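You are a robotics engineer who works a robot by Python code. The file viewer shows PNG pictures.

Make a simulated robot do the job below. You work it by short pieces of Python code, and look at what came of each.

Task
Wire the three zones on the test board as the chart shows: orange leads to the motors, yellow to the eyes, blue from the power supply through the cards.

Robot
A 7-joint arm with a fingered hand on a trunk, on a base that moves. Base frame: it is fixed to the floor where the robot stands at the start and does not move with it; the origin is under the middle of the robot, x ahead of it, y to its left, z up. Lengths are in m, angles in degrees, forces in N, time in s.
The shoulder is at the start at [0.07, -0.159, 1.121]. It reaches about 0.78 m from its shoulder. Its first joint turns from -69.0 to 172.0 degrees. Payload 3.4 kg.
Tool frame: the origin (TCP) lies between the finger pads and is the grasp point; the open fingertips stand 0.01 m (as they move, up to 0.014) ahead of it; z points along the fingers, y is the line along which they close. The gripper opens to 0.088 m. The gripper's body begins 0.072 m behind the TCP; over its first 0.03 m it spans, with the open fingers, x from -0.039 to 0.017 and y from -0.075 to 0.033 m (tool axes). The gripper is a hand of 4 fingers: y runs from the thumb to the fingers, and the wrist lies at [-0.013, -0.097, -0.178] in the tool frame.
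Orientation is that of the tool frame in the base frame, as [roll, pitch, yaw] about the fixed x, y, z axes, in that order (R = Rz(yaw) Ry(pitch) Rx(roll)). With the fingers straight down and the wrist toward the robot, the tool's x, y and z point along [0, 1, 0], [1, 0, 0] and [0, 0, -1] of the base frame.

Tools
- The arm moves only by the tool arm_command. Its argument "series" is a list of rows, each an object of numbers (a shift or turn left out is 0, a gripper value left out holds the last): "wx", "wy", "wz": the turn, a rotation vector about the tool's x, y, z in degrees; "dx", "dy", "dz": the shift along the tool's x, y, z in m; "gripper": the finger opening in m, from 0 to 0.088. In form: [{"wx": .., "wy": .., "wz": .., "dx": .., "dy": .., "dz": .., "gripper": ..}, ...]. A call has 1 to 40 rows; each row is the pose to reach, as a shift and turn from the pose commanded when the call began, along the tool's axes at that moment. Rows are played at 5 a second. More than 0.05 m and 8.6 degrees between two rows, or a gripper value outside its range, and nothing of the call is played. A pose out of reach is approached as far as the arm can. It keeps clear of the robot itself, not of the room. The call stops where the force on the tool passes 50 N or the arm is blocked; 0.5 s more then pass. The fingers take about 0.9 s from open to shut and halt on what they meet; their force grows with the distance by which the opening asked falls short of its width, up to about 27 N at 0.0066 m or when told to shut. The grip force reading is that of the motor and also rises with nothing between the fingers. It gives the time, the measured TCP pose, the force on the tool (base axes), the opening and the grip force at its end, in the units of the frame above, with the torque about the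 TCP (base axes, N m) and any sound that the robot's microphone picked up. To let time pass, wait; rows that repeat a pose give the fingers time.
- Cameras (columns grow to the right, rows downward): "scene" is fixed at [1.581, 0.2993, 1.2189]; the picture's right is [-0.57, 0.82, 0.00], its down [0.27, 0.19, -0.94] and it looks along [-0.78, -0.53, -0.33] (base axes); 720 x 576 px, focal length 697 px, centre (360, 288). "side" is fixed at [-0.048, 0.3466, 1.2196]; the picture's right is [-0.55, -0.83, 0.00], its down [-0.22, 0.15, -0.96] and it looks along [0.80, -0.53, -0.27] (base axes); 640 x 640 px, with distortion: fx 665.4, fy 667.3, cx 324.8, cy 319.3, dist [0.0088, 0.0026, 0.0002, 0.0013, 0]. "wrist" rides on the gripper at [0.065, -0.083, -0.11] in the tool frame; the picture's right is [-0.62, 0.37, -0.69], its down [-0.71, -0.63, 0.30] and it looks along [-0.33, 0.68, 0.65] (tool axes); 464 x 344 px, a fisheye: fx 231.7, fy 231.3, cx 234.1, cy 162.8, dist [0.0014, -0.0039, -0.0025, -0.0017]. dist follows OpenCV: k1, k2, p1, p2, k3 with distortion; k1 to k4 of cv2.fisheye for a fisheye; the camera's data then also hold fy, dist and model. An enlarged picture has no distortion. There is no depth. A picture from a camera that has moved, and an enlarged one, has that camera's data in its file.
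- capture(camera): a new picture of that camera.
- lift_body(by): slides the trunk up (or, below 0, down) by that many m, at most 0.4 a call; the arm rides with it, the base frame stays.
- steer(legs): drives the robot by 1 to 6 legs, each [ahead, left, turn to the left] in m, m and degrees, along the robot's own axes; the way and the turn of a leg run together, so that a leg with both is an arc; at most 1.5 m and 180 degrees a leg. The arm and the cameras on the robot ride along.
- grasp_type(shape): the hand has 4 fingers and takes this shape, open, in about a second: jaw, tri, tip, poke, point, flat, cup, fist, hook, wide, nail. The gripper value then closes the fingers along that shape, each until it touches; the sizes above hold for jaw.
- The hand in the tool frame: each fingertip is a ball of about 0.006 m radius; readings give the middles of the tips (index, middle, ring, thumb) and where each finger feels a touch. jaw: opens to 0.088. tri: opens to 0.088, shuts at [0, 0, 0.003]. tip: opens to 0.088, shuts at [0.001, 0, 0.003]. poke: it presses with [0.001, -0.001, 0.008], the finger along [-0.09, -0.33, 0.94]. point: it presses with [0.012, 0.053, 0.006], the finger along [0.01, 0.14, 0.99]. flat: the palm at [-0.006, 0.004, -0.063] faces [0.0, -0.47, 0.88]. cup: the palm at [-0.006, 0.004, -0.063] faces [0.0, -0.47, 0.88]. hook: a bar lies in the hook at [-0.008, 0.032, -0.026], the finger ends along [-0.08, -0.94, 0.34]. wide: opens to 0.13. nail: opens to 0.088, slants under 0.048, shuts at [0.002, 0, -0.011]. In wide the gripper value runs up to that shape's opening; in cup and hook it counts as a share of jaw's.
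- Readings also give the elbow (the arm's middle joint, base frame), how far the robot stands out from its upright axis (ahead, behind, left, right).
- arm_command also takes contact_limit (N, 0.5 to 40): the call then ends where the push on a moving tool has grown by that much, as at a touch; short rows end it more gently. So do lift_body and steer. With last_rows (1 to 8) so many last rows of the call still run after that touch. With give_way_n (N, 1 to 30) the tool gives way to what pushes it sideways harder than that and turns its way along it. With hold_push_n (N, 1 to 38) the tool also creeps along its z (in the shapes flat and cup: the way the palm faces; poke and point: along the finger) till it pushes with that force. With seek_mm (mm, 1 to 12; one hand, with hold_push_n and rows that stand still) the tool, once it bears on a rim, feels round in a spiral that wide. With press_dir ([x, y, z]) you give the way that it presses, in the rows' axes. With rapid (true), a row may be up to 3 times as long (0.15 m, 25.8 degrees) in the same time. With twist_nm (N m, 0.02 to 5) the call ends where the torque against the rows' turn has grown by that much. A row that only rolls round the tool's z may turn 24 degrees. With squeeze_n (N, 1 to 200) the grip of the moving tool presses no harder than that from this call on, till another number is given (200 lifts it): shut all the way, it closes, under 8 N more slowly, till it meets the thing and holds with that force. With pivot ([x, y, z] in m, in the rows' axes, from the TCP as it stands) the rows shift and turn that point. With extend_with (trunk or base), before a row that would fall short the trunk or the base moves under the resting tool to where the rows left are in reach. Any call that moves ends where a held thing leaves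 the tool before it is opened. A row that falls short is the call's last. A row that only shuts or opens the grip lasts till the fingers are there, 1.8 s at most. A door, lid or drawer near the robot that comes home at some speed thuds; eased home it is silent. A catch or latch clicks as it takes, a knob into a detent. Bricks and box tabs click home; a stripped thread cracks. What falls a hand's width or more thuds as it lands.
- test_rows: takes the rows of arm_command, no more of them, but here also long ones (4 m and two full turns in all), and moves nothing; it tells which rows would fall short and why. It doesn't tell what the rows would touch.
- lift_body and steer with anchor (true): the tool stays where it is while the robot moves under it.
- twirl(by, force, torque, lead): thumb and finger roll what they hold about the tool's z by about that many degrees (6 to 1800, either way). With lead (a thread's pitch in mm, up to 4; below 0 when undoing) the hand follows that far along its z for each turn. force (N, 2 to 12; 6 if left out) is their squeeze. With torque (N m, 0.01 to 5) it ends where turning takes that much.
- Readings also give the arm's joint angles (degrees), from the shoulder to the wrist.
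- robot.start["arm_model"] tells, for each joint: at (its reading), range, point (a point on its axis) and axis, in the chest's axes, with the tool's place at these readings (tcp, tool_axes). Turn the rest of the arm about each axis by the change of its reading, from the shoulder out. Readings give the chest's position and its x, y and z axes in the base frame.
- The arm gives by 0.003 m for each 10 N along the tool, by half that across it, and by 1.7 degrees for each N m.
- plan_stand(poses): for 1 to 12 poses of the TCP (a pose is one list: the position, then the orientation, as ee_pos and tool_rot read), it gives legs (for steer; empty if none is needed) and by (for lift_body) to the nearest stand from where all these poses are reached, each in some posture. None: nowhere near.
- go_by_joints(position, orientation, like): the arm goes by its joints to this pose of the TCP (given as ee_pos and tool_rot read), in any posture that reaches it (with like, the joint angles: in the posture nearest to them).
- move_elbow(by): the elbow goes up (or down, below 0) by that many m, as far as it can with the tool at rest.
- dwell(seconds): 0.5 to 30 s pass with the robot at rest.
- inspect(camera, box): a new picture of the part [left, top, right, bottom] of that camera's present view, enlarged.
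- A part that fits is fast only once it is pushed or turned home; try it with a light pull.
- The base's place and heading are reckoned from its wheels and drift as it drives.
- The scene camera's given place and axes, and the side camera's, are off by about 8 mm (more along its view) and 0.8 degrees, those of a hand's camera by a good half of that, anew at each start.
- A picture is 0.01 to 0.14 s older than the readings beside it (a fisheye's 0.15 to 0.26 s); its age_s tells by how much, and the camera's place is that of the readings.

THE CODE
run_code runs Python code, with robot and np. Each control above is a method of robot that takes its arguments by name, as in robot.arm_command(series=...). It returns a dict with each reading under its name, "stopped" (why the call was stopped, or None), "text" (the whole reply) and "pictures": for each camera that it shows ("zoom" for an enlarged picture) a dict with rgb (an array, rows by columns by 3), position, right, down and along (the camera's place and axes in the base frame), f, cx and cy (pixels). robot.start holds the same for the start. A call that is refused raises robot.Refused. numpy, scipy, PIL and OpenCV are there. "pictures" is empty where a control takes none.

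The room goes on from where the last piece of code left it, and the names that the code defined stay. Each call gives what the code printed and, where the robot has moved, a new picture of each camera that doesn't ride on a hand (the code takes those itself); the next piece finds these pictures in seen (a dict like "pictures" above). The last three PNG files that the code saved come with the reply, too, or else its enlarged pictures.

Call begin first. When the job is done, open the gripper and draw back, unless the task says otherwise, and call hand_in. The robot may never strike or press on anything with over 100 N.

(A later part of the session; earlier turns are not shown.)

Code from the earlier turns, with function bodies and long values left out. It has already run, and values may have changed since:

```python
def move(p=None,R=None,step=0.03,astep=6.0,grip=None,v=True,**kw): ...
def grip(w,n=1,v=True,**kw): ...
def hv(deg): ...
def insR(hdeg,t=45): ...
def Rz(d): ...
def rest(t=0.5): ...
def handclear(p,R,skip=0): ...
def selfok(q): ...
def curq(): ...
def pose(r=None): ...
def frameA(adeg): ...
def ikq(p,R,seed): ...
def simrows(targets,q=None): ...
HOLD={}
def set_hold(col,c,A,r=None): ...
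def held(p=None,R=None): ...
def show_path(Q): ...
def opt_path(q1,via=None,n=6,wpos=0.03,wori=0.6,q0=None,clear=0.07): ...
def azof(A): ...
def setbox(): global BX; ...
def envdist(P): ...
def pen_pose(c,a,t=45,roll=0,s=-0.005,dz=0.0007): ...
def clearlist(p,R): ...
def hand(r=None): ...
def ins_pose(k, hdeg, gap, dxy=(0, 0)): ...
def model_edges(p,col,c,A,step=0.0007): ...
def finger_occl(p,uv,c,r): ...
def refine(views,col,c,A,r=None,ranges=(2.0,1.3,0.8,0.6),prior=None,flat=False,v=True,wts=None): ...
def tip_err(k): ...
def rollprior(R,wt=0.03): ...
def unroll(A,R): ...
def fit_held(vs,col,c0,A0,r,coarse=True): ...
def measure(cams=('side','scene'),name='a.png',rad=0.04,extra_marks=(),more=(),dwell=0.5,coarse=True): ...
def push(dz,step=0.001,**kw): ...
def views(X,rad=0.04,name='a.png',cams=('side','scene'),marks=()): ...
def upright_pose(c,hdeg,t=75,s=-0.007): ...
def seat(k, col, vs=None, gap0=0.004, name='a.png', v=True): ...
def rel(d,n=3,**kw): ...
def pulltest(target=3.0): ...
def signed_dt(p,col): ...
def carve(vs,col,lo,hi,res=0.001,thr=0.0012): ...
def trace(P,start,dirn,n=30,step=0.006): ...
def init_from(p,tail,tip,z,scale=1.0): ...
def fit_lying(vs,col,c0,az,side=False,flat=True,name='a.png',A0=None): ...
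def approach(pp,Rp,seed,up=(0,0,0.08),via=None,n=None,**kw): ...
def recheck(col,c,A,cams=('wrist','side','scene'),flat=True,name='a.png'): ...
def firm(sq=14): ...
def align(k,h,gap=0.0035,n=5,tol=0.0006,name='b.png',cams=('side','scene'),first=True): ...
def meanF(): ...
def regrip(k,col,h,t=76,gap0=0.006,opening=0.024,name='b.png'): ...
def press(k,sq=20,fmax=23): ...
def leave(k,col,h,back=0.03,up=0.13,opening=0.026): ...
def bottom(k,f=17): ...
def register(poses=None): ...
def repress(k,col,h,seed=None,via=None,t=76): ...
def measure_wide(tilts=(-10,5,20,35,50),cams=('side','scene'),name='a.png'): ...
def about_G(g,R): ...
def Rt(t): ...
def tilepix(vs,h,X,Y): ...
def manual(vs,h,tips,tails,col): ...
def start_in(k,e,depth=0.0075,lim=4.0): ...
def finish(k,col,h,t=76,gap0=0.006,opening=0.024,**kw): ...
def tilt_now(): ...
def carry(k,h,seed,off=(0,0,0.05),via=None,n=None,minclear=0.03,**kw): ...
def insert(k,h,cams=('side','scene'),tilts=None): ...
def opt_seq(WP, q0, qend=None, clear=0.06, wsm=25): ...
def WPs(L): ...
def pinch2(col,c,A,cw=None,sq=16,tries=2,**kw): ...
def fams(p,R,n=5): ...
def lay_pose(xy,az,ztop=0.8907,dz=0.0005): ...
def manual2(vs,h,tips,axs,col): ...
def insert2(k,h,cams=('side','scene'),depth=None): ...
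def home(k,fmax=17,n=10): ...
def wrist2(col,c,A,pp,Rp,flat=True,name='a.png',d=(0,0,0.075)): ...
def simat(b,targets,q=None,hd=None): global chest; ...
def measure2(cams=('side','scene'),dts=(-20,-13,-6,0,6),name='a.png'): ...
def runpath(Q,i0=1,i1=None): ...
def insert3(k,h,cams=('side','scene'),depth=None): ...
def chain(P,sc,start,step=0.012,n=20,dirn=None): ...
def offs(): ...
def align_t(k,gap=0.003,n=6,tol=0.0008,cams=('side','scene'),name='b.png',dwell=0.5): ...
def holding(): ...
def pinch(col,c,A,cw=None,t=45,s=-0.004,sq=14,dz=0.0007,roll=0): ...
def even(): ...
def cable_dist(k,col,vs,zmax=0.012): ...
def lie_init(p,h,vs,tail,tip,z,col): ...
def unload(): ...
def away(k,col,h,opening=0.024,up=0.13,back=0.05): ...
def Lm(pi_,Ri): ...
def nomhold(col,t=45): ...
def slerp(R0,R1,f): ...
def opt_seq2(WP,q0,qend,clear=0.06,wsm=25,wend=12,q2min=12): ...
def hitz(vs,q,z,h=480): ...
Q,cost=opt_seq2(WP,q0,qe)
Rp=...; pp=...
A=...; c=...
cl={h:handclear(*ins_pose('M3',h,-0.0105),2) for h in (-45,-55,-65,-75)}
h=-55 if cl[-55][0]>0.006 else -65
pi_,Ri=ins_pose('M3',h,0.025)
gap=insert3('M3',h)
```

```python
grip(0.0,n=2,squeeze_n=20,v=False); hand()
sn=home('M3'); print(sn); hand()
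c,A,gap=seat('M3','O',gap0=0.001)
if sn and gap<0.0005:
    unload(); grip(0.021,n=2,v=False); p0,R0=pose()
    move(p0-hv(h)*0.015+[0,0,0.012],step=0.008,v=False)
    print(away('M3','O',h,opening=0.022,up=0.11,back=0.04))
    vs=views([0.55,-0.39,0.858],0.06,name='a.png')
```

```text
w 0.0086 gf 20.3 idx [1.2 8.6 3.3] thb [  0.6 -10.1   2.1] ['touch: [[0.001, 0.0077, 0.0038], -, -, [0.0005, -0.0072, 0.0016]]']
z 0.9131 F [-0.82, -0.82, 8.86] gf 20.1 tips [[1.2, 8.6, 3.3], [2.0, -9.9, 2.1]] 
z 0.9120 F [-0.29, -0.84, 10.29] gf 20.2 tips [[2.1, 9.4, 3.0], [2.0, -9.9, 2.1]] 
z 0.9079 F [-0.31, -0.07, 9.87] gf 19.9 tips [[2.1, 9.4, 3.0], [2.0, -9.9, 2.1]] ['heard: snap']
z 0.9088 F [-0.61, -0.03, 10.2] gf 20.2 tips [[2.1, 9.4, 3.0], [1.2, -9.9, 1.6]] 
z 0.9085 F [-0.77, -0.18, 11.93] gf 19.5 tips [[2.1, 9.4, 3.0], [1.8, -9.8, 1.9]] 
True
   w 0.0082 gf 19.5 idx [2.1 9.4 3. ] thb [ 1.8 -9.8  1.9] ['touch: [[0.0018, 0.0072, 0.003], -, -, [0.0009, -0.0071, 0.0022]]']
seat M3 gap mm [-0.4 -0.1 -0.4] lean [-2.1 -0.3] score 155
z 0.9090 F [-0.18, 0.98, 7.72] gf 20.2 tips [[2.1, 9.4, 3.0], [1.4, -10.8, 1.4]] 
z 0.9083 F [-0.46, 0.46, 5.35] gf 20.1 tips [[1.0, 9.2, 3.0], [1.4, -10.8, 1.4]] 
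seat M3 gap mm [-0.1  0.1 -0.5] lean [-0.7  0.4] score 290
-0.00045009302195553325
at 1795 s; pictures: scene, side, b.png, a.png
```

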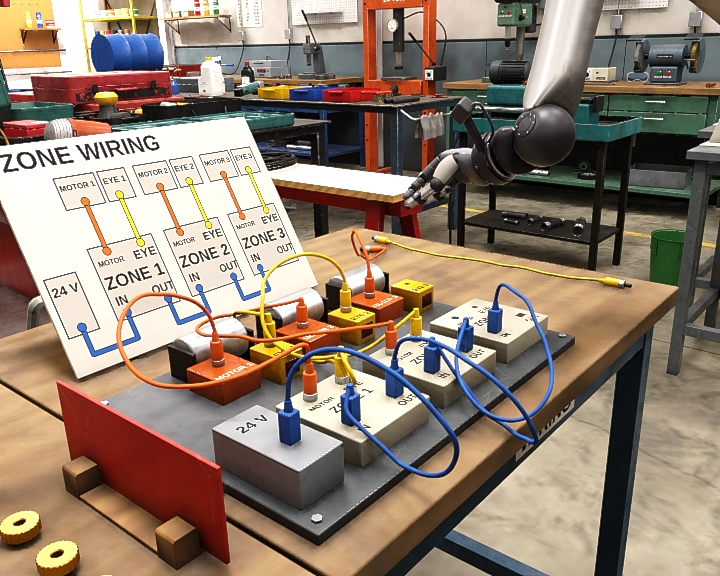

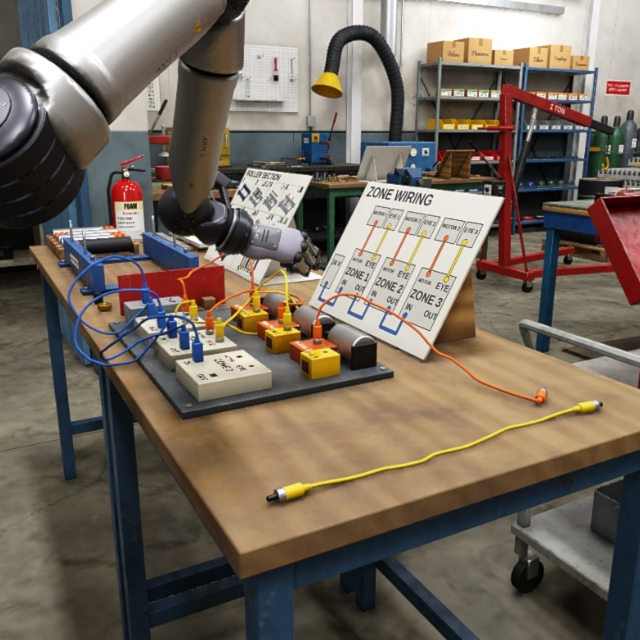

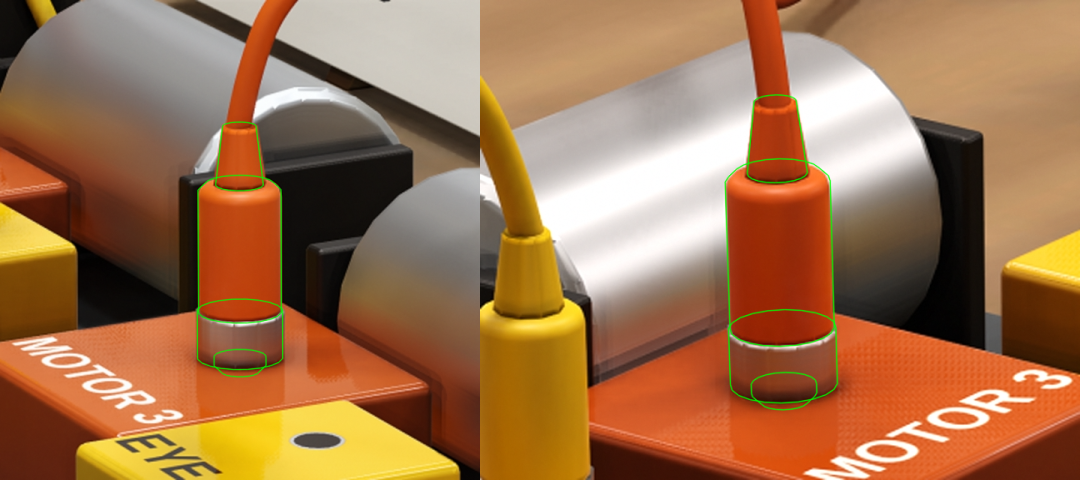

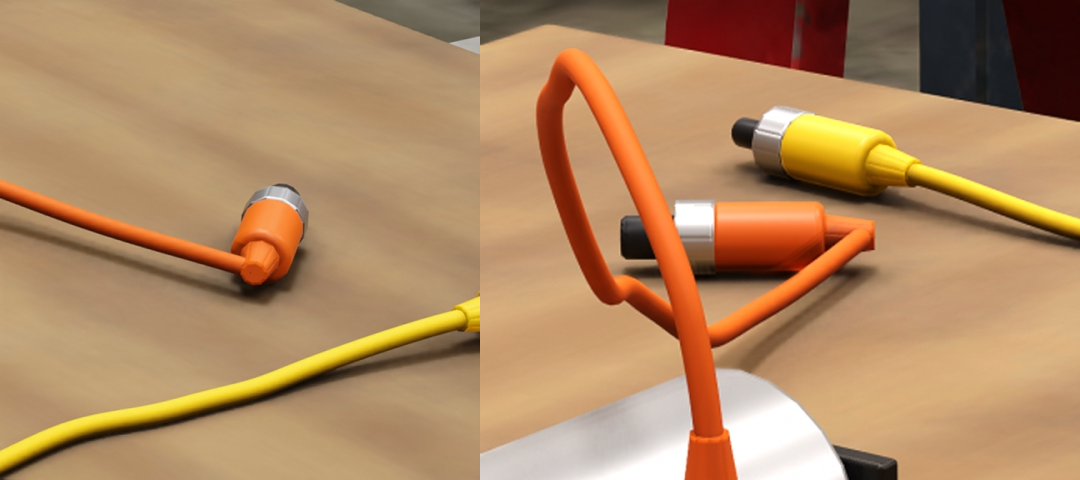

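```python
c,A=manual(vs,480,[(288,192),(622,237)],[(256,272),(873,235)],'O')
A=frameA(azof(A)); c[2]=0.8576
c,A=fit_lying(views(c,0.04,name=None),'O',c,azof(A)); print(c,azof(A))
for t in (-20,-30,-40):
    pp,Rp=pen_pose(c,-A[:,0],t,s=0.0,dz=0.001); print(t,clearlist(pp,Rp)); F=fams(pp,Rp,4)
for az in (-115,-135):
    pl,Rl=pen_pose([0.59,-0.20,0.858],-hv(az),-30,s=0,dz=0.001); print(az,clearlist(pl,Rl)); F=fams(pl,Rl,3)
    pl,Rl=pen_pose([0.59,-0.20,0.858],hv(az),45,s=-0.004,dz=0.0); print('  pen',clearlist(pl,Rl)); F=fams(pl,Rl,3)
print(curq())
```

```text
manual c [ 0.5484 -0.399   0.8579] a [ 0.5274 -0.8495  0.0144] az -58.2 len 0.0508 miss [0.0013 0.0004]
refine c [ 0.5486 -0.3983  0.8574] a [ 0.5405 -0.8413  0.    ] az -57.3 baz 32.7 ['92/117', '138/159']
[ 0.5486 -0.3983  0.8574] -57.27950703229459
-20 [  1.   1.  19.  39.  70.  15.  32.  50.  29.  27.  29.  29.  54.  60.  77. 123. 121. 124.]
    24 [75, 59, 51, 27, 91, 38, -77]
    24 [77, 59, 46, 27, -85, -37, 103]
    24 [82, 53, 16, 27, -57, -31, 99]
-30 [  1.   1.  18.  37.  65.  14.  30.  46.  24.  20.  25.  22.  44.  52.  66. 107. 128. 122.]
    40 [76, 69, 58, 43, 64, 32, -52]
    40 [83, 66, 43, 43, -110, -29, 131]
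    40 [92, 58, 10, 43, 92, 20, -46]
    40 [92, 51, -6, 43, -67, -14, 129]
-40 [  1.   1.  16.  33.  58.  12.  26.  41.  19.  12.  20.  14.  33.  41.  52.  88. 126. 115.]
    48 [53, 74, 92, 50, 37, 31, -34]
    48 [75, 72, 57, 50, 42, 27, -24]
    48 [90, 66, 26, 50, 46, 22, -11]
    48 [94, 53, -7, 50, 45, 12, 22]
-115 [  2.   2.  19.  38.  66.  14.  30.  47.  25.  20.  25.  23.  45.  52.  67.  71. 106. 114.]
    45 [113, 49, 6, 84, 95, 70, 18]
    27 [100, 66, 37, 84, 75, 88, 17]
    18 [87, -5, -57, 84, 29, -41, 138]
  pen [ 1.  1. 11. 24. 47. 11. 20. 30. 33. 47. 31. 44. 66. 51. 61. 94. 21. 54.]
    33 [104, 23, -40, 111, -23, 70, -23]
    33 [125, 47, -33, 111, -31, 56, -52]
    33 [74, 105, 60, 111, -18, 31, -121]
-135 [  2.   2.  19.  38.  66.  14.  30.  47.  25.  20.  25.  23.  45.  52.  66.  56. 118. 117.]
    33 [102, 50, 19, 67, 108, 82, 19]
    22 [81, 1, -64, 67, 37, -66, 149]
    20 [67, -3, -85, 67, -118, 76, -40]
  pen [ 1.  1. 11. 24. 47. 11. 20. 30. 33. 47. 31. 44. 66. 51. 61. 94. 21. 54.]
    31 [108, 20, -34, 112, -1, 55, -27]
    31 [124, 45, -24, 112, -1, 54, -61]
    31 [91, 99, 47, 112, 0, 54, -124]
[139.3  27.5   5.3 122.2  54.3  72.7  30.5]
at 1795 s; pictures: a.png
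```

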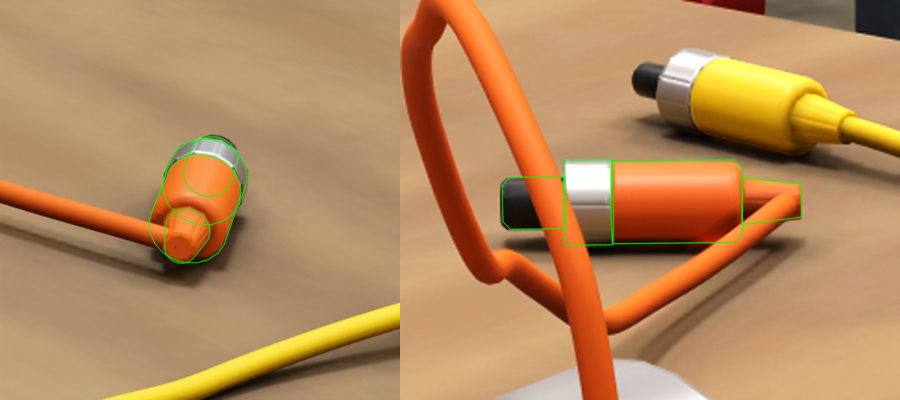

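```python
pp,Rp=pen_pose(c,-A[:,0],-32,s=-0.002,dz=0.0008)
q=ikq(pp,Rp,[94,55,0,45,65,15,-10]); qu,mm,cl=simrows([(pp+[0,0,0.07],Rp)],q); print(q.round(0),qu.round(0),mm)
Q,cl,so=opt_path(qu,[(0.70,-0.15,1.05),(0.60,-0.26,1.02)],5); show_path(Q)
if cl>0.04 and so>0.03:
    runpath(Q)
    move(pp+[0,0,0.025],Rp,step=0.015,v=False)
    c,A,cw=recheck('O',c,A)
```

```text
[ 92.  59.  12.  44.  84.  19. -39.] [118.  64.   4.  56.  77.  27. -44.] 46.88611372025955
path cost 5.6 clear 0.071 self 0.145
[139.  28.   5. 122.  54.  73.  30.] [ 0.81  -0.16   1.027] a [ 0.39 -0.67 -0.63] y [-0.82 -0.57  0.1 ] elbow [0.66 0.04 1.37]
[150.  31.  -3. 127.  64.  73.  17.] [ 0.728 -0.159  1.041] a [ 0.18 -0.64 -0.75] y [-0.87 -0.46  0.18] elbow [0.62 0.05 1.39]
[153.  36. -12. 118.  69.  69.   3.] [ 0.663 -0.201  1.034] a [ 0.03 -0.57 -0.82] y [-0.91 -0.35  0.21] elbow [0.59 0.05 1.39]
[149.  43. -17. 101.  73.  62. -13.] [ 0.606 -0.266  1.015] a [-0.02 -0.49 -0.87] y [-0.93 -0.31  0.2 ] elbow [0.57 0.02 1.36]
[137.  54. -11.  79.  75.  49. -28.] [ 0.578 -0.337  0.97 ] a [ 0.09 -0.43 -0.9 ] y [-0.92 -0.38  0.09] elbow [ 0.56 -0.    1.3 ]
[118.  64.   4.  56.  77.  27. -44.] [ 0.549 -0.399  0.93 ] a [ 0.29 -0.45 -0.85] y [-0.84 -0.54  0.  ] elbow [ 0.53 -0.01  1.23]
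t=1801.4 pos [0.5469, -0.395, 0.9302] rot [-179.9, -32.0, -57.0] F [-0.2, 0.0, 0.1] T [0.02, 0.0, -0.02] w 0.0219 gf 0.1 stop None
  q [116.0, 64.7, 5.9, 55.9, 75.5, 28.0, -43.4]
refine c [ 0.5488 -0.3987  0.8573] a [ 0.5464 -0.8375  0.    ] az -56.9 baz 33.1 ['44/78', '83/125', '127/165']
moved mm [ 0.3 -0.4 -0.1] wrist offset [-0.6 -0.6  0.1]
at 1803 s; pictures: scene, side, a.png
```

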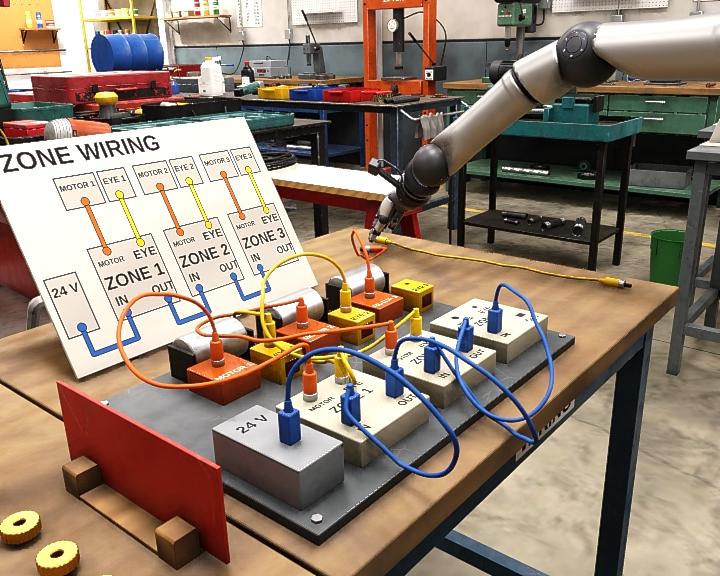

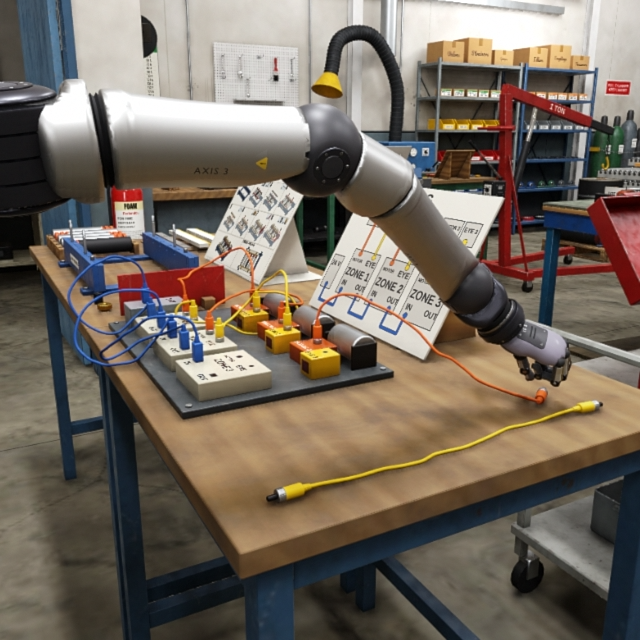

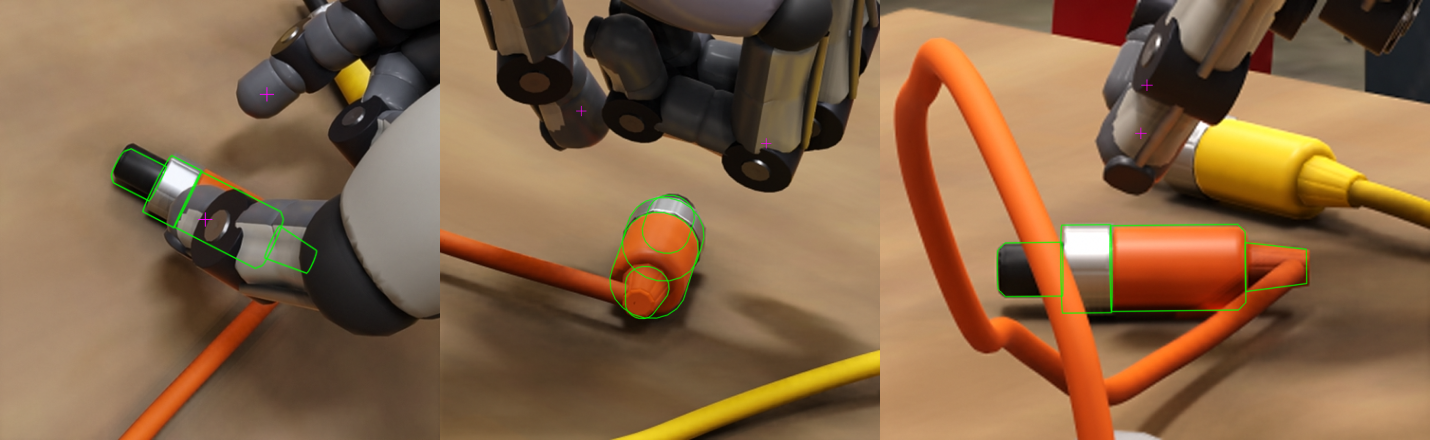

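```python
cm=(c+cw)/2; az0=azof(A)
pp,Rp=pen_pose(cm,-A[:,0],-32,s=-0.002,dz=0.0008)
dy=-140-az0; pl,Rl=np.array([0.595,-0.185,cm[2]])+Rz(dy)@(pp-cm),Rz(dy)@Rp
L=[(pp+[0,0,0.01],Rp),(pp+[0.01,0.04,0.04],Rz(dy*0.15)@Rp),((pp+pl)/2+[0.0,0,0.06],Rz(dy*0.5)@Rp),(pl+[0,0,0.04],Rl),(pl+[0,0,0.006],Rl)]
q=curq()
for t_ in L:
    q,mm,cl=simrows([t_],q); print(q.round(0),int(mm),round(cl,3))
print(clearlist(pl,Rl))
```

```text
[ 93.  60.  13.  45.  82.  20. -39.] 42 0.023
[116.  61.   2.  66.  68.  39. -19.] 51 0.033
[120.  55.   5.  75.  82.  66.  -2.] 48 0.057
[110.  51.  16.  72. 109.  87.  25.] 28 0.053
[102.  49.  18.  68. 111.  83.  25.] 30 0.019
[  1.   1.  17.  36.  64.  13.  29.  45.  23.  18.  23.  20.  42.  49.  59.  51. 117. 114.]
at 1803 s; pictures: none, as the robot has not moved
```

```python
A_=np.array([-A[:,0],-A[:,1],A[:,2]]).T
pp,Rp=pinch2('O',cm,A_,cm,t=-32,s=-0.002,sq=10,dz=0.0008,tries=1); set_hold('O',cm,A)
print(even())
if even():
    for p_,R_ in L:
        move(p_,R_,step=0.012,astep=6,v=False); hand()
        if not holding(): break
    print(curq())
    vs=views(held()[0],0.045,marks=[held()[0]])
```

```text
at pinch: err mm [-0.5  0.5  1.5] F [-0.7, 0.5, -0.9] None []
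z 0.8607 F [-0.4, -0.31, 1.39] gf 0.1 tips [[-0.8, 17.2, 2.3], [0.0, -18.0, 2.0]] 
   err mm [-0.2  0.7  0.5] ['touch: [[-0.0041, 0.0181, 0.0091], -, -, [-0.0044, -0.0194, 0.0094]]']
   w 0.0114 gf 4.4 idx [0.  9.1 3.4] thb [  1.  -12.7   2. ] ['touch: [[0.0007, 0.006, 0.0021], -, -, [-0.0004, -0.009, 0.0028]]']
in hand c [-1.6  0.2  2.5] tilt -31.9 skew -0.1 b [ 0.002  1.    -0.006]
True
   w 0.0096 gf 5.2 idx [1.1 8.5 3.5] thb [  1.  -12.7   2. ] ['touch: [[0.0013, 0.0063, 0.0036], -, -, [0.0017, -0.0085, 0.0016]]']
   w 0.0097 gf 4.8 idx [1.1 8.5 3.5] thb [  1.  -12.7   2. ] ['touch: [[0.0015, 0.0058, 0.0038], -, -, [0.0013, -0.0095, 0.0019]]']
   w 0.0101 gf 4.9 idx [1.1 8.5 3.5] thb [  1.  -12.7   2. ] ['touch: [[0.0004, 0.0062, 0.0045], -, -, [0.0015, -0.0091, 0.0025]]']
   w 0.0101 gf 4.5 idx [1.1 8.5 3.5] thb [  1.  -12.7   2. ] ['touch: [[0.0008, 0.0062, 0.0043], -, -, [0.0008, -0.0094, 0.0024]]']
   w 0.0101 gf 4.1 idx [1.1 8.5 3.5] thb [  1.  -12.7   2. ] ['touch: [[0.0007, 0.006, 0.0042], -, -, [0.0011, -0.0091, 0.0027]]']
[102.3  49.2  18.4  67.9 110.7  83.2  25.4]
at 1816 s; pictures: scene, side, a.png
```

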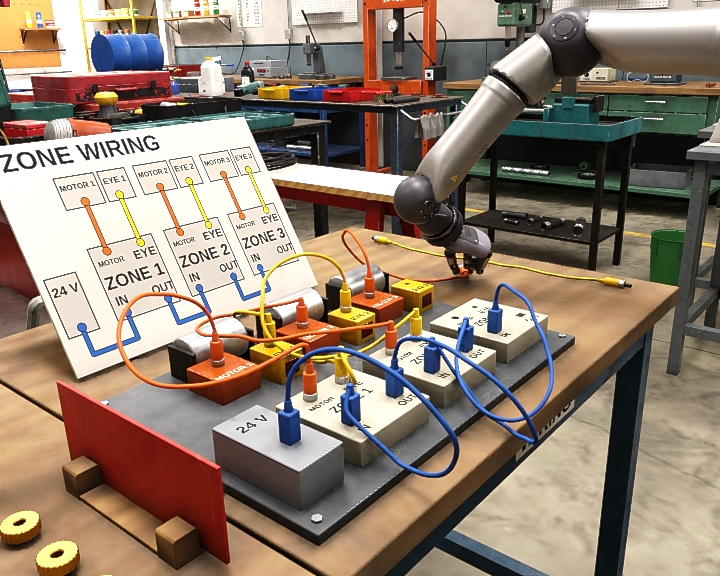

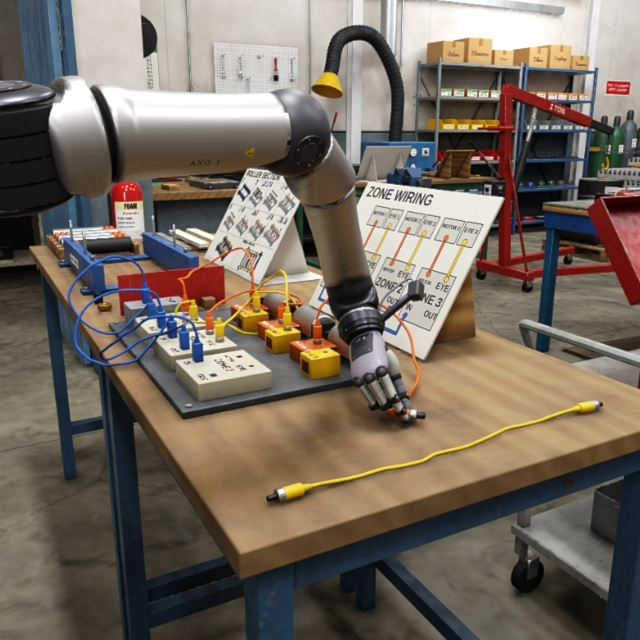

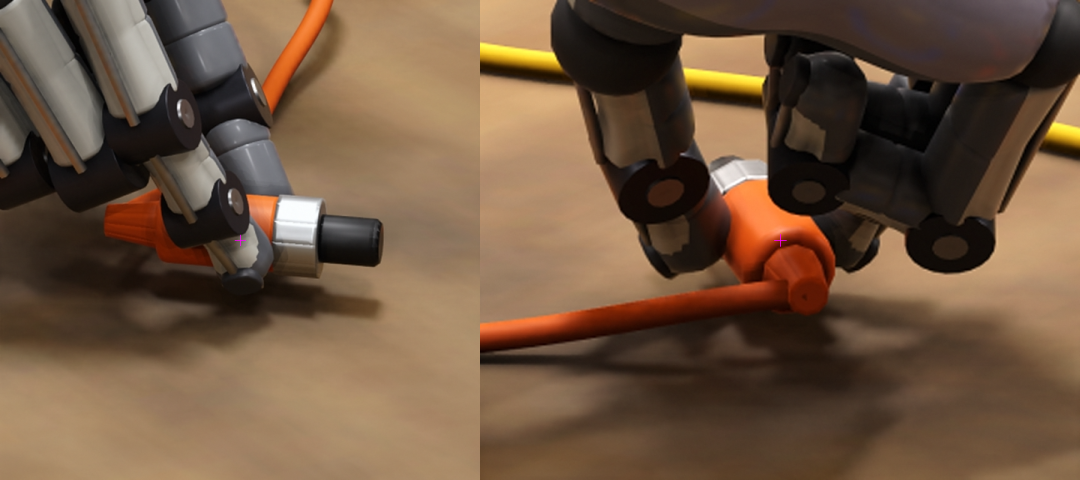

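```python
r=move(pl+[0,0,0.0003],Rl,step=0.002,contact_limit=2,v=False); hand()
c,A=held(); grip(0.016,n=3,v=False); rest(0.5); grip(0.022,n=2,v=False)
p0,R0=pose(); move(p0+[0,0,0.03],R0,step=0.008,v=False); HOLD.clear(); rest(1.0)
c[2]=0.8576; A=frameA(azof(A))
c,A,cw=recheck('O',c,A); print(c,azof(A))
```

```text
w 0.0101 gf 4.5 idx [1.1 8.5 3.5] thb [  1.  -12.7   2. ] ['touch: [[0.001, 0.0062, 0.0048], -, -, [0.0014, -0.009, 0.0017]]']
refine c [ 0.5962 -0.1866  0.8576] a [-0.7463 -0.6656  0.    ] az -138.3 baz -48.3 ['18/26', '187/219', '111/119']
moved mm [ 0.9 -1.3 -0. ] wrist offset [-1.  -2.1 -0. ]
[ 0.5962 -0.1866  0.8576] -138.2692560895156
at 1823 s; pictures: scene, side, a.png
```

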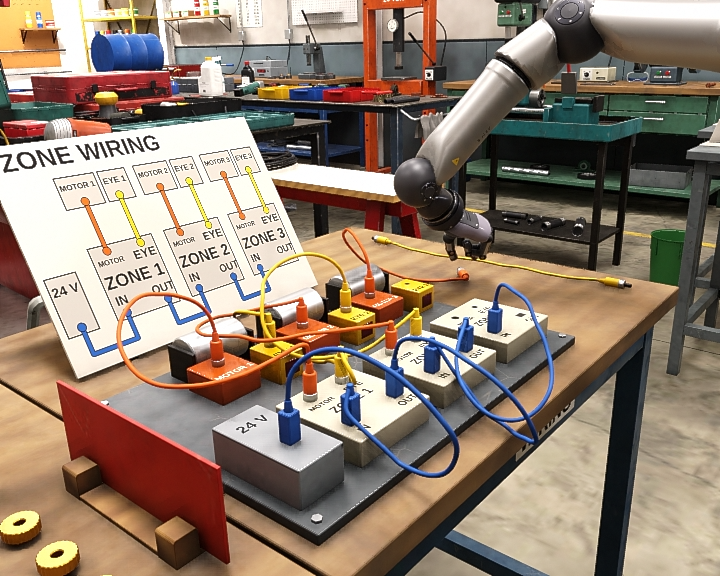

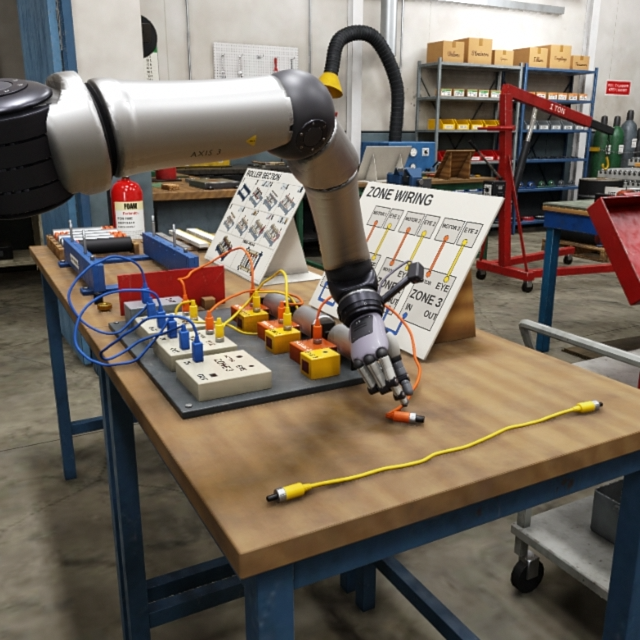

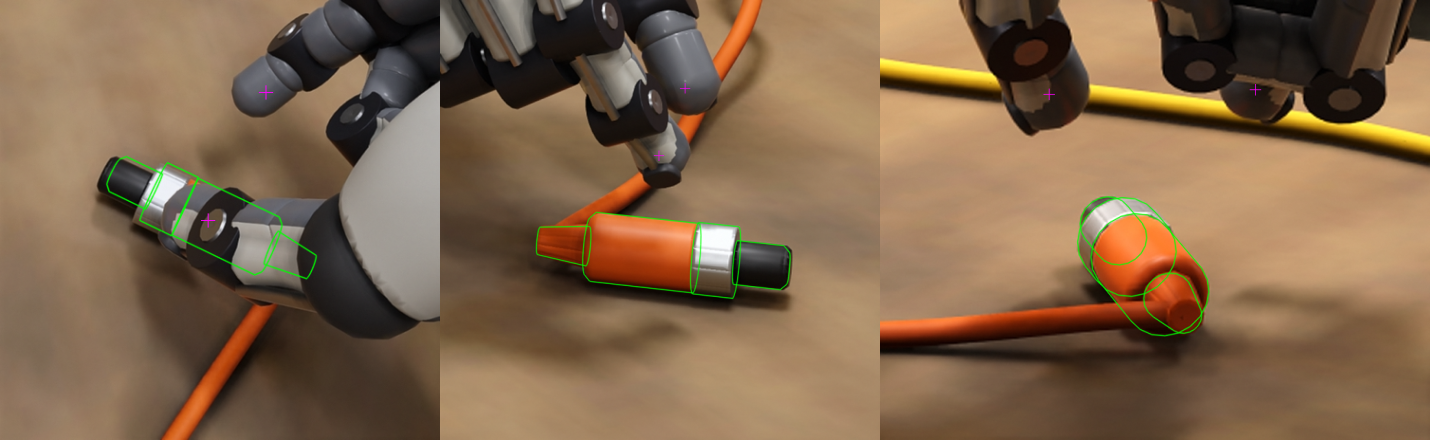

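```python
p0,R0=pose(); move(p0+[-0.01,0,0.07],R0,step=0.02,v=False)
pp,Rp=pen_pose(c,A[:,0],46,s=-0.004,dz=0.0002); print(clearlist(pp,Rp))
q=ikq(pp,Rp,[116,32,-28,112,0,54,-45]); qu,mm,cl=simrows([(pp+[0,0,0.07],Rp)],q); print(q.round(0),qu.round(0),mm)
Q,cl,so=opt_path(qu,[(0.57,-0.18,0.97)],6); show_path(Q)
```

```text
[ 1.  1. 10. 23. 45. 10. 19. 29. 32. 46. 30. 44. 66. 50. 59. 92. 18. 51.]
[113.  27. -26. 114.   7.  56. -42.] [128.  22. -35. 123.   4.  51. -42.] 20.909327061874166
path cost 20.4 clear 0.070 self 0.167
[126.  55.  11.  80. 105.  94.  25.] [ 0.587 -0.185  0.962] a [-0.4  -0.35 -0.85] y [-0.65  0.76 -0.01] elbow [ 0.57 -0.01  1.28]
[137.  59.   3.  83. 109.  88.  33.] [ 0.577 -0.184  0.966] a [-0.35 -0.39 -0.86] y [-0.48  0.85 -0.19] elbow [ 0.54 -0.    1.29]
[145.  59.  -5.  89. 108.  80.  36.] [ 0.573 -0.185  0.964] a [-0.28 -0.46 -0.84] y [-0.47  0.83 -0.29] elbow [0.53 0.01 1.31]
[146.  52. -12. 101.  93.  71.  23.] [ 0.577 -0.189  0.954] a [-0.13 -0.53 -0.84] y [-0.87  0.47 -0.16] elbow [0.55 0.01 1.33]
[124.  22. -25. 121.  39.  64. -26.] [ 0.589 -0.183  0.944] a [-0.54 -0.4  -0.74] y [ 0.09 -0.9   0.43] elbow [0.7  0.02 1.33]
[123.  17. -33. 124.  16.  57. -40.] [ 0.595 -0.182  0.936] a [-0.6  -0.49 -0.64] y [ 0.58 -0.81  0.08] elbow [0.72 0.03 1.33]
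[128.  22. -35. 123.   4.  51. -42.] [ 0.601 -0.183  0.929] a [-0.54 -0.48 -0.69] y [ 0.67 -0.75 -0.  ] elbow [0.69 0.03 1.34]
at 1824 s; pictures: scene, side
```

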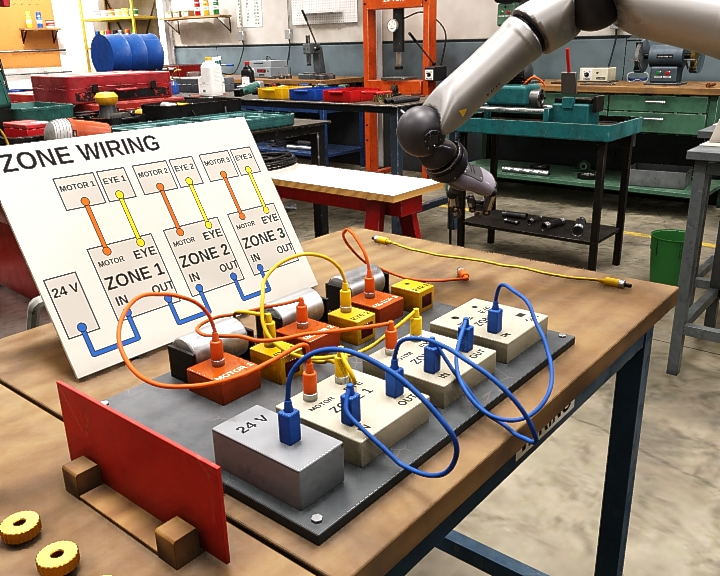

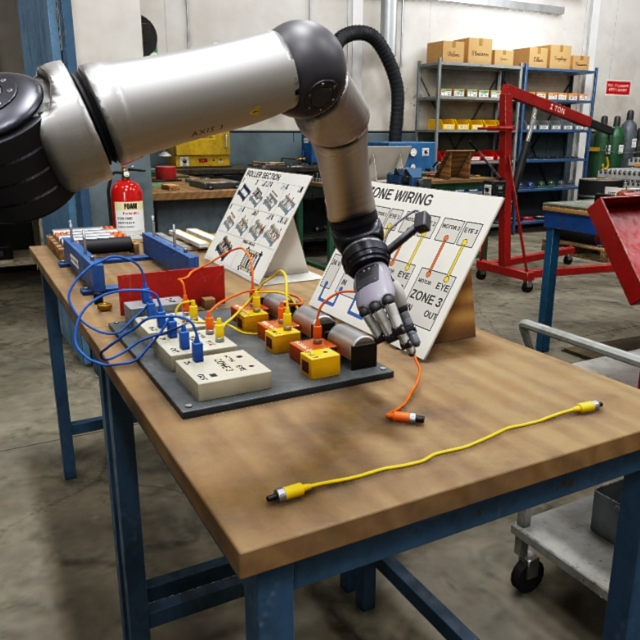

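```python
runpath(Q)
move(pp+[0,0,0.025],Rp,step=0.015,v=False)
c,A,cw=recheck('O',c,A)
pp,Rp=pen_pose(c,A[:,0],46,s=-0.004,dz=0.0002)
nomhold('O',46)
h=40; pi_,Ri=ins_pose('3M',h,0.0)
qi=ikq(pi_,Ri,[120,76,20,105,15,-10,-55]); qe,mm,cl=simrows([(pi_+[0,0,0.045],Ri)],qi); print(qi.round(0),qe.round(0),mm)
q0,mm,_=simrows([(pp+[0.005,0,0.04],Rp)])
R2=insR(25,46)
WP=WPs([((0.60,-0.17,0.99),0.01,slerp(Rp,R2,0.12),10),((0.64,-0.15,1.09),0.012,slerp(Rp,R2,0.35),14),((0.74,-0.14,1.16),0.012,slerp(Rp,R2,0.6),16),((0.86,-0.12,1.18),0.012,slerp(Rp,R2,0.85),16),((0.98,-0.11,1.14),0.012,R2,12),((0.99,-0.10,1.06),0.012,R2,8),((0.92,-0.08,1.0),0.008,Ri,5),(pi_+[0,0,0.045],0.002,Ri,1)])
Qb,cost=opt_seq2(WP,q0,qe); show_path(Qb); print([round(float(selfok(q)),3) for q in Qb])
HOLD.clear()
```

```text
t=1831.1 pos [0.5973, -0.1762, 0.929] rot [-179.7, 46.1, 42.5] F [0.1, 0.4, 1.1] T [0.03, -0.02, 0.02] w 0.0206 gf 0.1 stop None
  q [128.2, 22.0, -34.2, 123.6, 4.3, 51.3, -42.9]
refine c [ 0.5963 -0.1865  0.8576] a [-0.7468 -0.665   0.    ] az -138.3 baz -48.3 ['86/114', '187/220', '114/118']
moved mm [0.1 0.  0. ] wrist offset [-1.4 -3.1  0.3]
[132.  81.  12. 107.   5.  -8. -47.] [158.  75. -11. 112.   4.  -9. -40.] 11.773963138481605
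seq cost 14.1 clear 0.041 self 0.054
[122.  24. -31. 120.   6.  53. -43.] [ 0.606 -0.183  0.899] a [-0.75 -0.67 -0.  ] y [ 0.67 -0.75 -0.  ] elbow [0.69 0.02 1.32]
[145.  15. -40. 124.  15.  23. -44.] [ 0.6   -0.171  0.99 ] a [-0.87 -0.45 -0.19] y [ 0.47 -0.88 -0.08] elbow [0.67 0.08 1.41]
[159.   7. -47. 114.  26. -22. -47.] [ 0.64  -0.156  1.085] a [-0.8  -0.24 -0.55] y [ 0.42 -0.88 -0.22] elbow [0.65 0.14 1.45]
[160.   8. -43.  97.  37. -53. -46.] [ 0.742 -0.145  1.156] a [-0.53 -0.17 -0.83] y [ 0.61 -0.76 -0.23] elbow [0.65 0.14 1.45]
[159.  13. -28.  93.  46. -51. -40.] [ 0.862 -0.122  1.178] a [-0.26 -0.09 -0.96] y [ 0.69 -0.71 -0.12] elbow [0.64 0.12 1.45]
[150.  27.  -3.  93.  48. -26. -34.] [ 0.979 -0.11   1.14 ] a [-0.03  0.01 -1.  ] y [ 0.61 -0.79 -0.03] elbow [0.63 0.06 1.41]
[139.  40.  12.  97.  38.  -8. -36.] [ 0.989 -0.1    1.061] a [-0.03  0.03 -1.  ] y [ 0.56 -0.83 -0.04] elbow [0.61 0.02 1.35]
[139.  59.  10. 106.  22.  -7. -42.] [ 0.919 -0.08   1.001] a [-0.03  0.01 -1.  ] y [ 0.64 -0.77 -0.03] elbow [0.54 0.   1.3 ]
[158.  74. -11. 111.   6.  -9. -42.] [ 0.848 -0.073  0.968] a [-0.  0. -1.] y [ 0.64 -0.76 -0.  ] elbow [0.47 0.02 1.26]
[0.18, 0.114, 0.054, 0.057, 0.074, 0.132, 0.181, 0.223, 0.239]
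at 1833 s; pictures: scene, side, a.png
```

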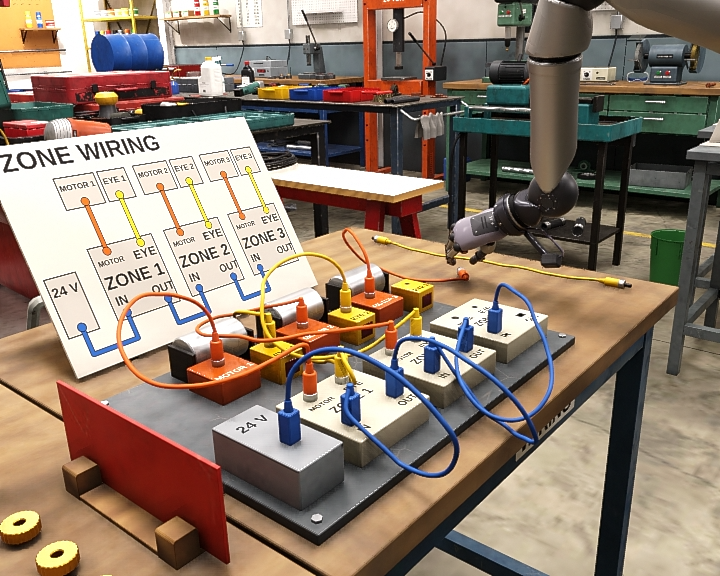

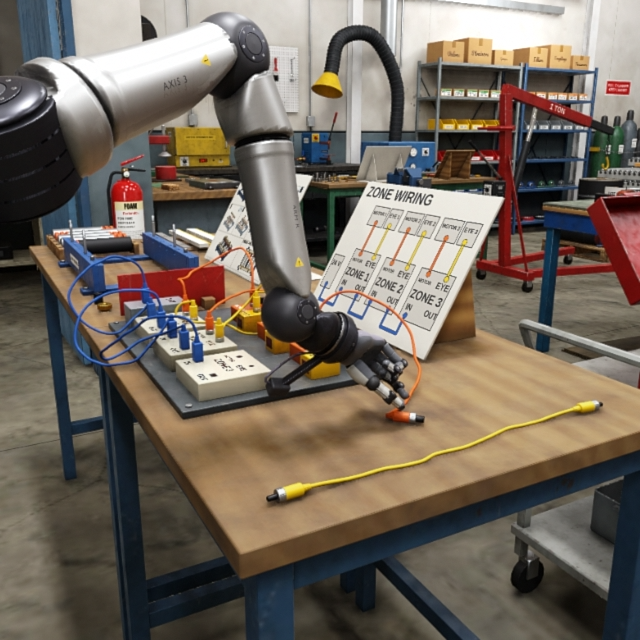

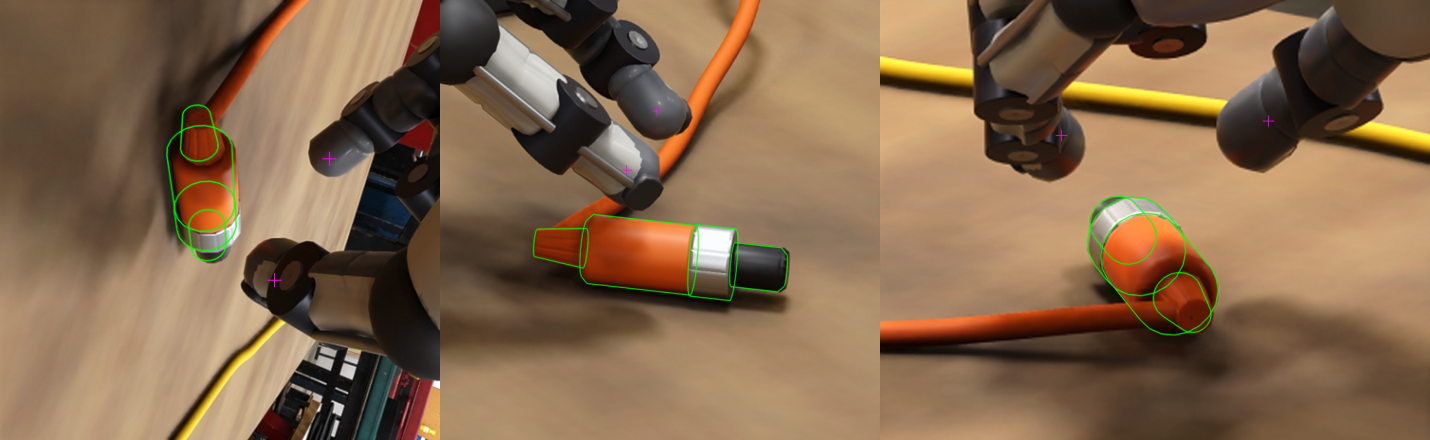

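```python
nomhold('O',46)
qe=ikq(pi_+[0,0,0.045],Ri,[128,80,25,112,15,-8,-55]); print(qe.round(0),simrows([(pi_+[0,0,-0.01],Ri)],qe))
Qb,cost=opt_seq2(WP,q0,qe); show_path(Qb)
HOLD.clear()
for i in range(3):
    pp,Rp=pinch2('O',c,A,c+[-0.0004,-0.0006,0],t=46,s=-0.004,sq=15,dz=0.0002,tries=1)
    print(even(), pose()[0]-pp, offs())
    if even(): break
    grip(0.022,n=3,v=False); move(pp+[0,0,0.02],Rp,step=0.01,v=False)
    c,A,cw=recheck('O',c,A)
if even():
    move(pp+[0.001,0,0.01],Rp,step=0.004,v=False); hand()
    move(pp+[0.005,0,0.04],Rp,step=0.012,v=False); hand()
    if holding(): measure2(); print(offs())
```

```text
[156.  72. -11. 112.  21.  -9. -56.] (array([125.7421,  79.6526,  16.1638, 105.9135,  19.2404,  -7.9524, -61.591 ]), np.float64(25.032689124532), np.float64(0.023107644803532564))
seq cost 13.6 clear 0.041 self 0.054
[122.  24. -31. 120.   6.  53. -43.] [ 0.606 -0.183  0.899] a [-0.75 -0.67 -0.  ] y [ 0.67 -0.75 -0.  ] elbow [0.69 0.02 1.32]
[145.  15. -40. 124.  16.  23. -45.] [ 0.6   -0.171  0.99 ] a [-0.87 -0.45 -0.19] y [ 0.47 -0.88 -0.08] elbow [0.67 0.08 1.41]
[159.   7. -47. 114.  28. -22. -49.] [ 0.64  -0.156  1.085] a [-0.79 -0.25 -0.56] y [ 0.43 -0.88 -0.21] elbow [0.65 0.14 1.45]
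[160.   8. -44.  98.  41. -53. -50.] [ 0.742 -0.145  1.156] a [-0.5  -0.19 -0.84] y [ 0.63 -0.75 -0.21] elbow [0.65 0.14 1.45]
[159.  12. -30.  95.  51. -52. -45.] [ 0.862 -0.122  1.178] a [-0.22 -0.11 -0.97] y [ 0.7  -0.71 -0.08] elbow [0.65 0.13 1.45]
[150.  24.  -6.  94.  57. -28. -42.] [ 0.979 -0.11   1.14 ] a [-0.01  0.   -1.  ] y [ 0.61 -0.79 -0.01] elbow [0.64 0.07 1.41]
[139.  37.   9.  96.  51. -12. -47.] [ 0.989 -0.1    1.061] a [-0.03  0.03 -1.  ] y [ 0.57 -0.82 -0.04] elbow [0.62 0.02 1.36]
[139.  56.   8. 105.  37. -10. -56.] [ 0.919 -0.08   1.001] a [-0.03  0.01 -1.  ] y [ 0.66 -0.75 -0.03] elbow [0.55 0.   1.31]
[156.  72. -11. 111.  23. -10. -57.] [ 0.848 -0.073  0.968] a [-0.  0. -1.] y [ 0.64 -0.76 -0.  ] elbow [0.48 0.02 1.27]
at pinch: err mm [ 1.3 -0.9  0.5] F [-0.2, -0.4, 0.5] None []
z 0.8600 F [-0.14, 0.23, 0.24] gf 0.0 tips [[-0.3, 16.1, 3.3], [-0.4, -17.8, 2.1]] 
   err mm [-0.3 -0.2  0.5] []
   w 0.0094 gf 15.3 idx [0.9 8.4 3.1] thb [ -0.3 -12.    2.3] ['touch: [[0.0002, 0.0056, 0.0027], -, -, [0.0004, -0.0087, 0.0017]]']
in hand c [-2.2 -0.4  5.6] tilt 45.9 skew -0.1 b [0.001 1.    0.003]
True [-0.0003 -0.0002  0.0004] 0.6
   w 0.0094 gf 15.0 idx [0.9 8.4 3.1] thb [ -0.3 -12.    2.3] ['touch: [[-0.0004, 0.0059, 0.0032], -, -, [0.0004, -0.0084, 0.0015]]']
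   w 0.0094 gf 14.9 idx [0.9 8.4 3.1] thb [ -0.3 -12.    2.3] ['touch: [[0.0001, 0.0059, 0.0031], -, -, [-0.0005, -0.0079, 0.0018]]']
[69, 147, 63, 149, 83, 115, 163, 134, 158, 122]
refine c [ 0.6014 -0.186   0.8974] a [-0.7452 -0.6669  0.0052] az -138.2 baz -48.2 ['136/141', '48/52']
in hand c [-0.3 -0.5  4.9] tilt 46.0 skew 0.1 b [ 0.004  1.    -0.   ]
   w 0.0094 gf 14.6 idx [0.9 8.4 3.1] thb [ -0.3 -12.    2.3] ['touch: [[-0.0003, 0.006, 0.0027], -, -, [0.0007, -0.0082, 0.0021]]']
1.4
at 1841 s; pictures: scene, side, a.png
```

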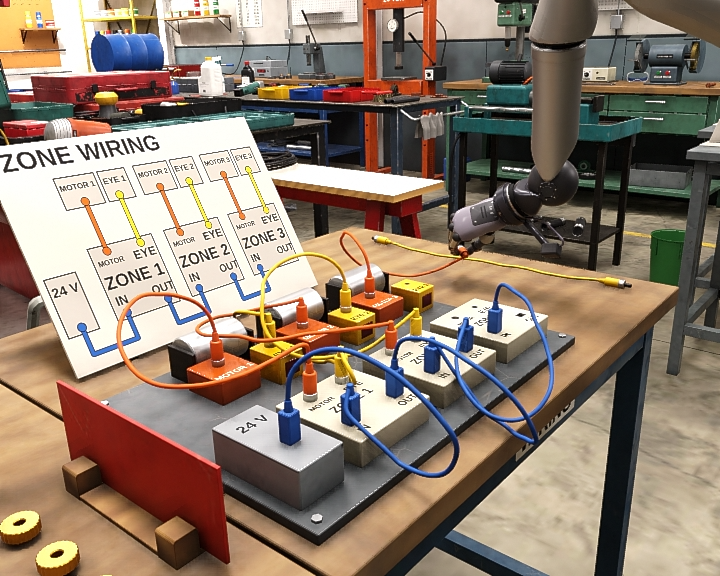

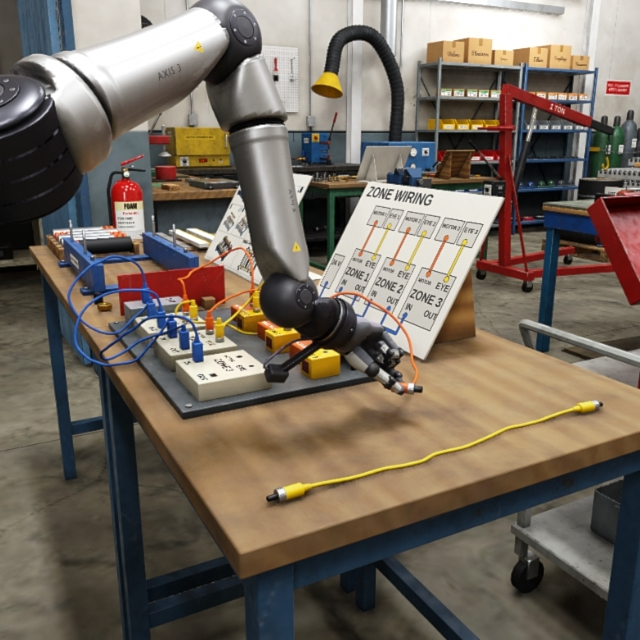

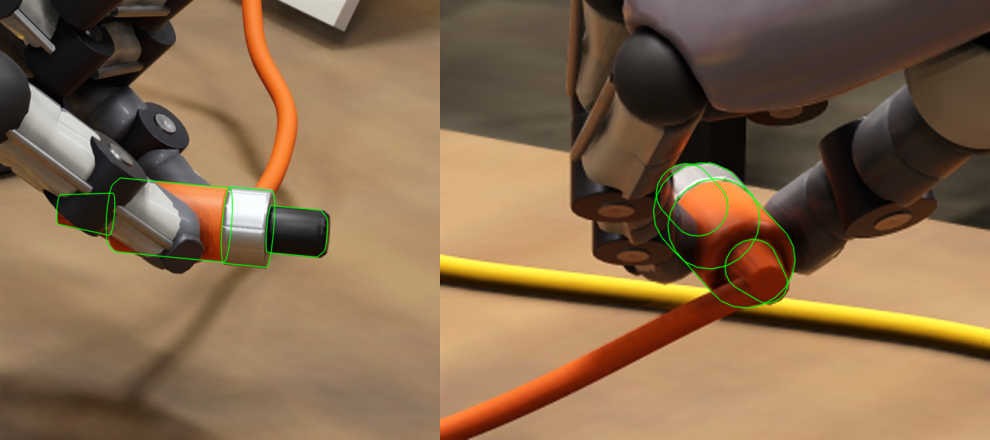

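```python
runpath(Qb,1,3); hand()
if holding(): runpath(Qb,3,7); hand()
```

```text
t=1843.9 pos [0.6385, -0.151, 1.0865] rot [-167.4, 11.1, 28.9] F [-0.2, 0.3, -1.0] T [0.01, 0.0, -0.01] w 0.0096 gf 15.3 stop None
  q [159.6, 6.8, -46.9, 114.1, 27.8, -22.1, -48.6]
   w 0.0096 gf 15.3 idx [0.9 8.4 3.1] thb [  1.7 -12.1   1.2] ['touch: [[0.0017, 0.0056, 0.0032], -, -, [0.001, -0.0082, 0.0025]]']
t=1849.0 pos [0.9845, -0.0918, 1.0627] rot [-176.4, -43.4, 33.1] F [0.2, 0.2, -0.1] T [0.0, 0.02, -0.02] w 0.0097 gf 15.0 stop None
  q [139.4, 37.3, 8.9, 96.6, 50.5, -11.6, -46.0]
   w 0.0097 gf 15.0 idx [0.9 8.4 3.1] thb [  1.3 -12.4   2.6] ['touch: [[0.0012, 0.006, 0.0031], -, -, [0.0005, -0.0078, 0.0026]]']
at 1849 s; pictures: scene, side
```

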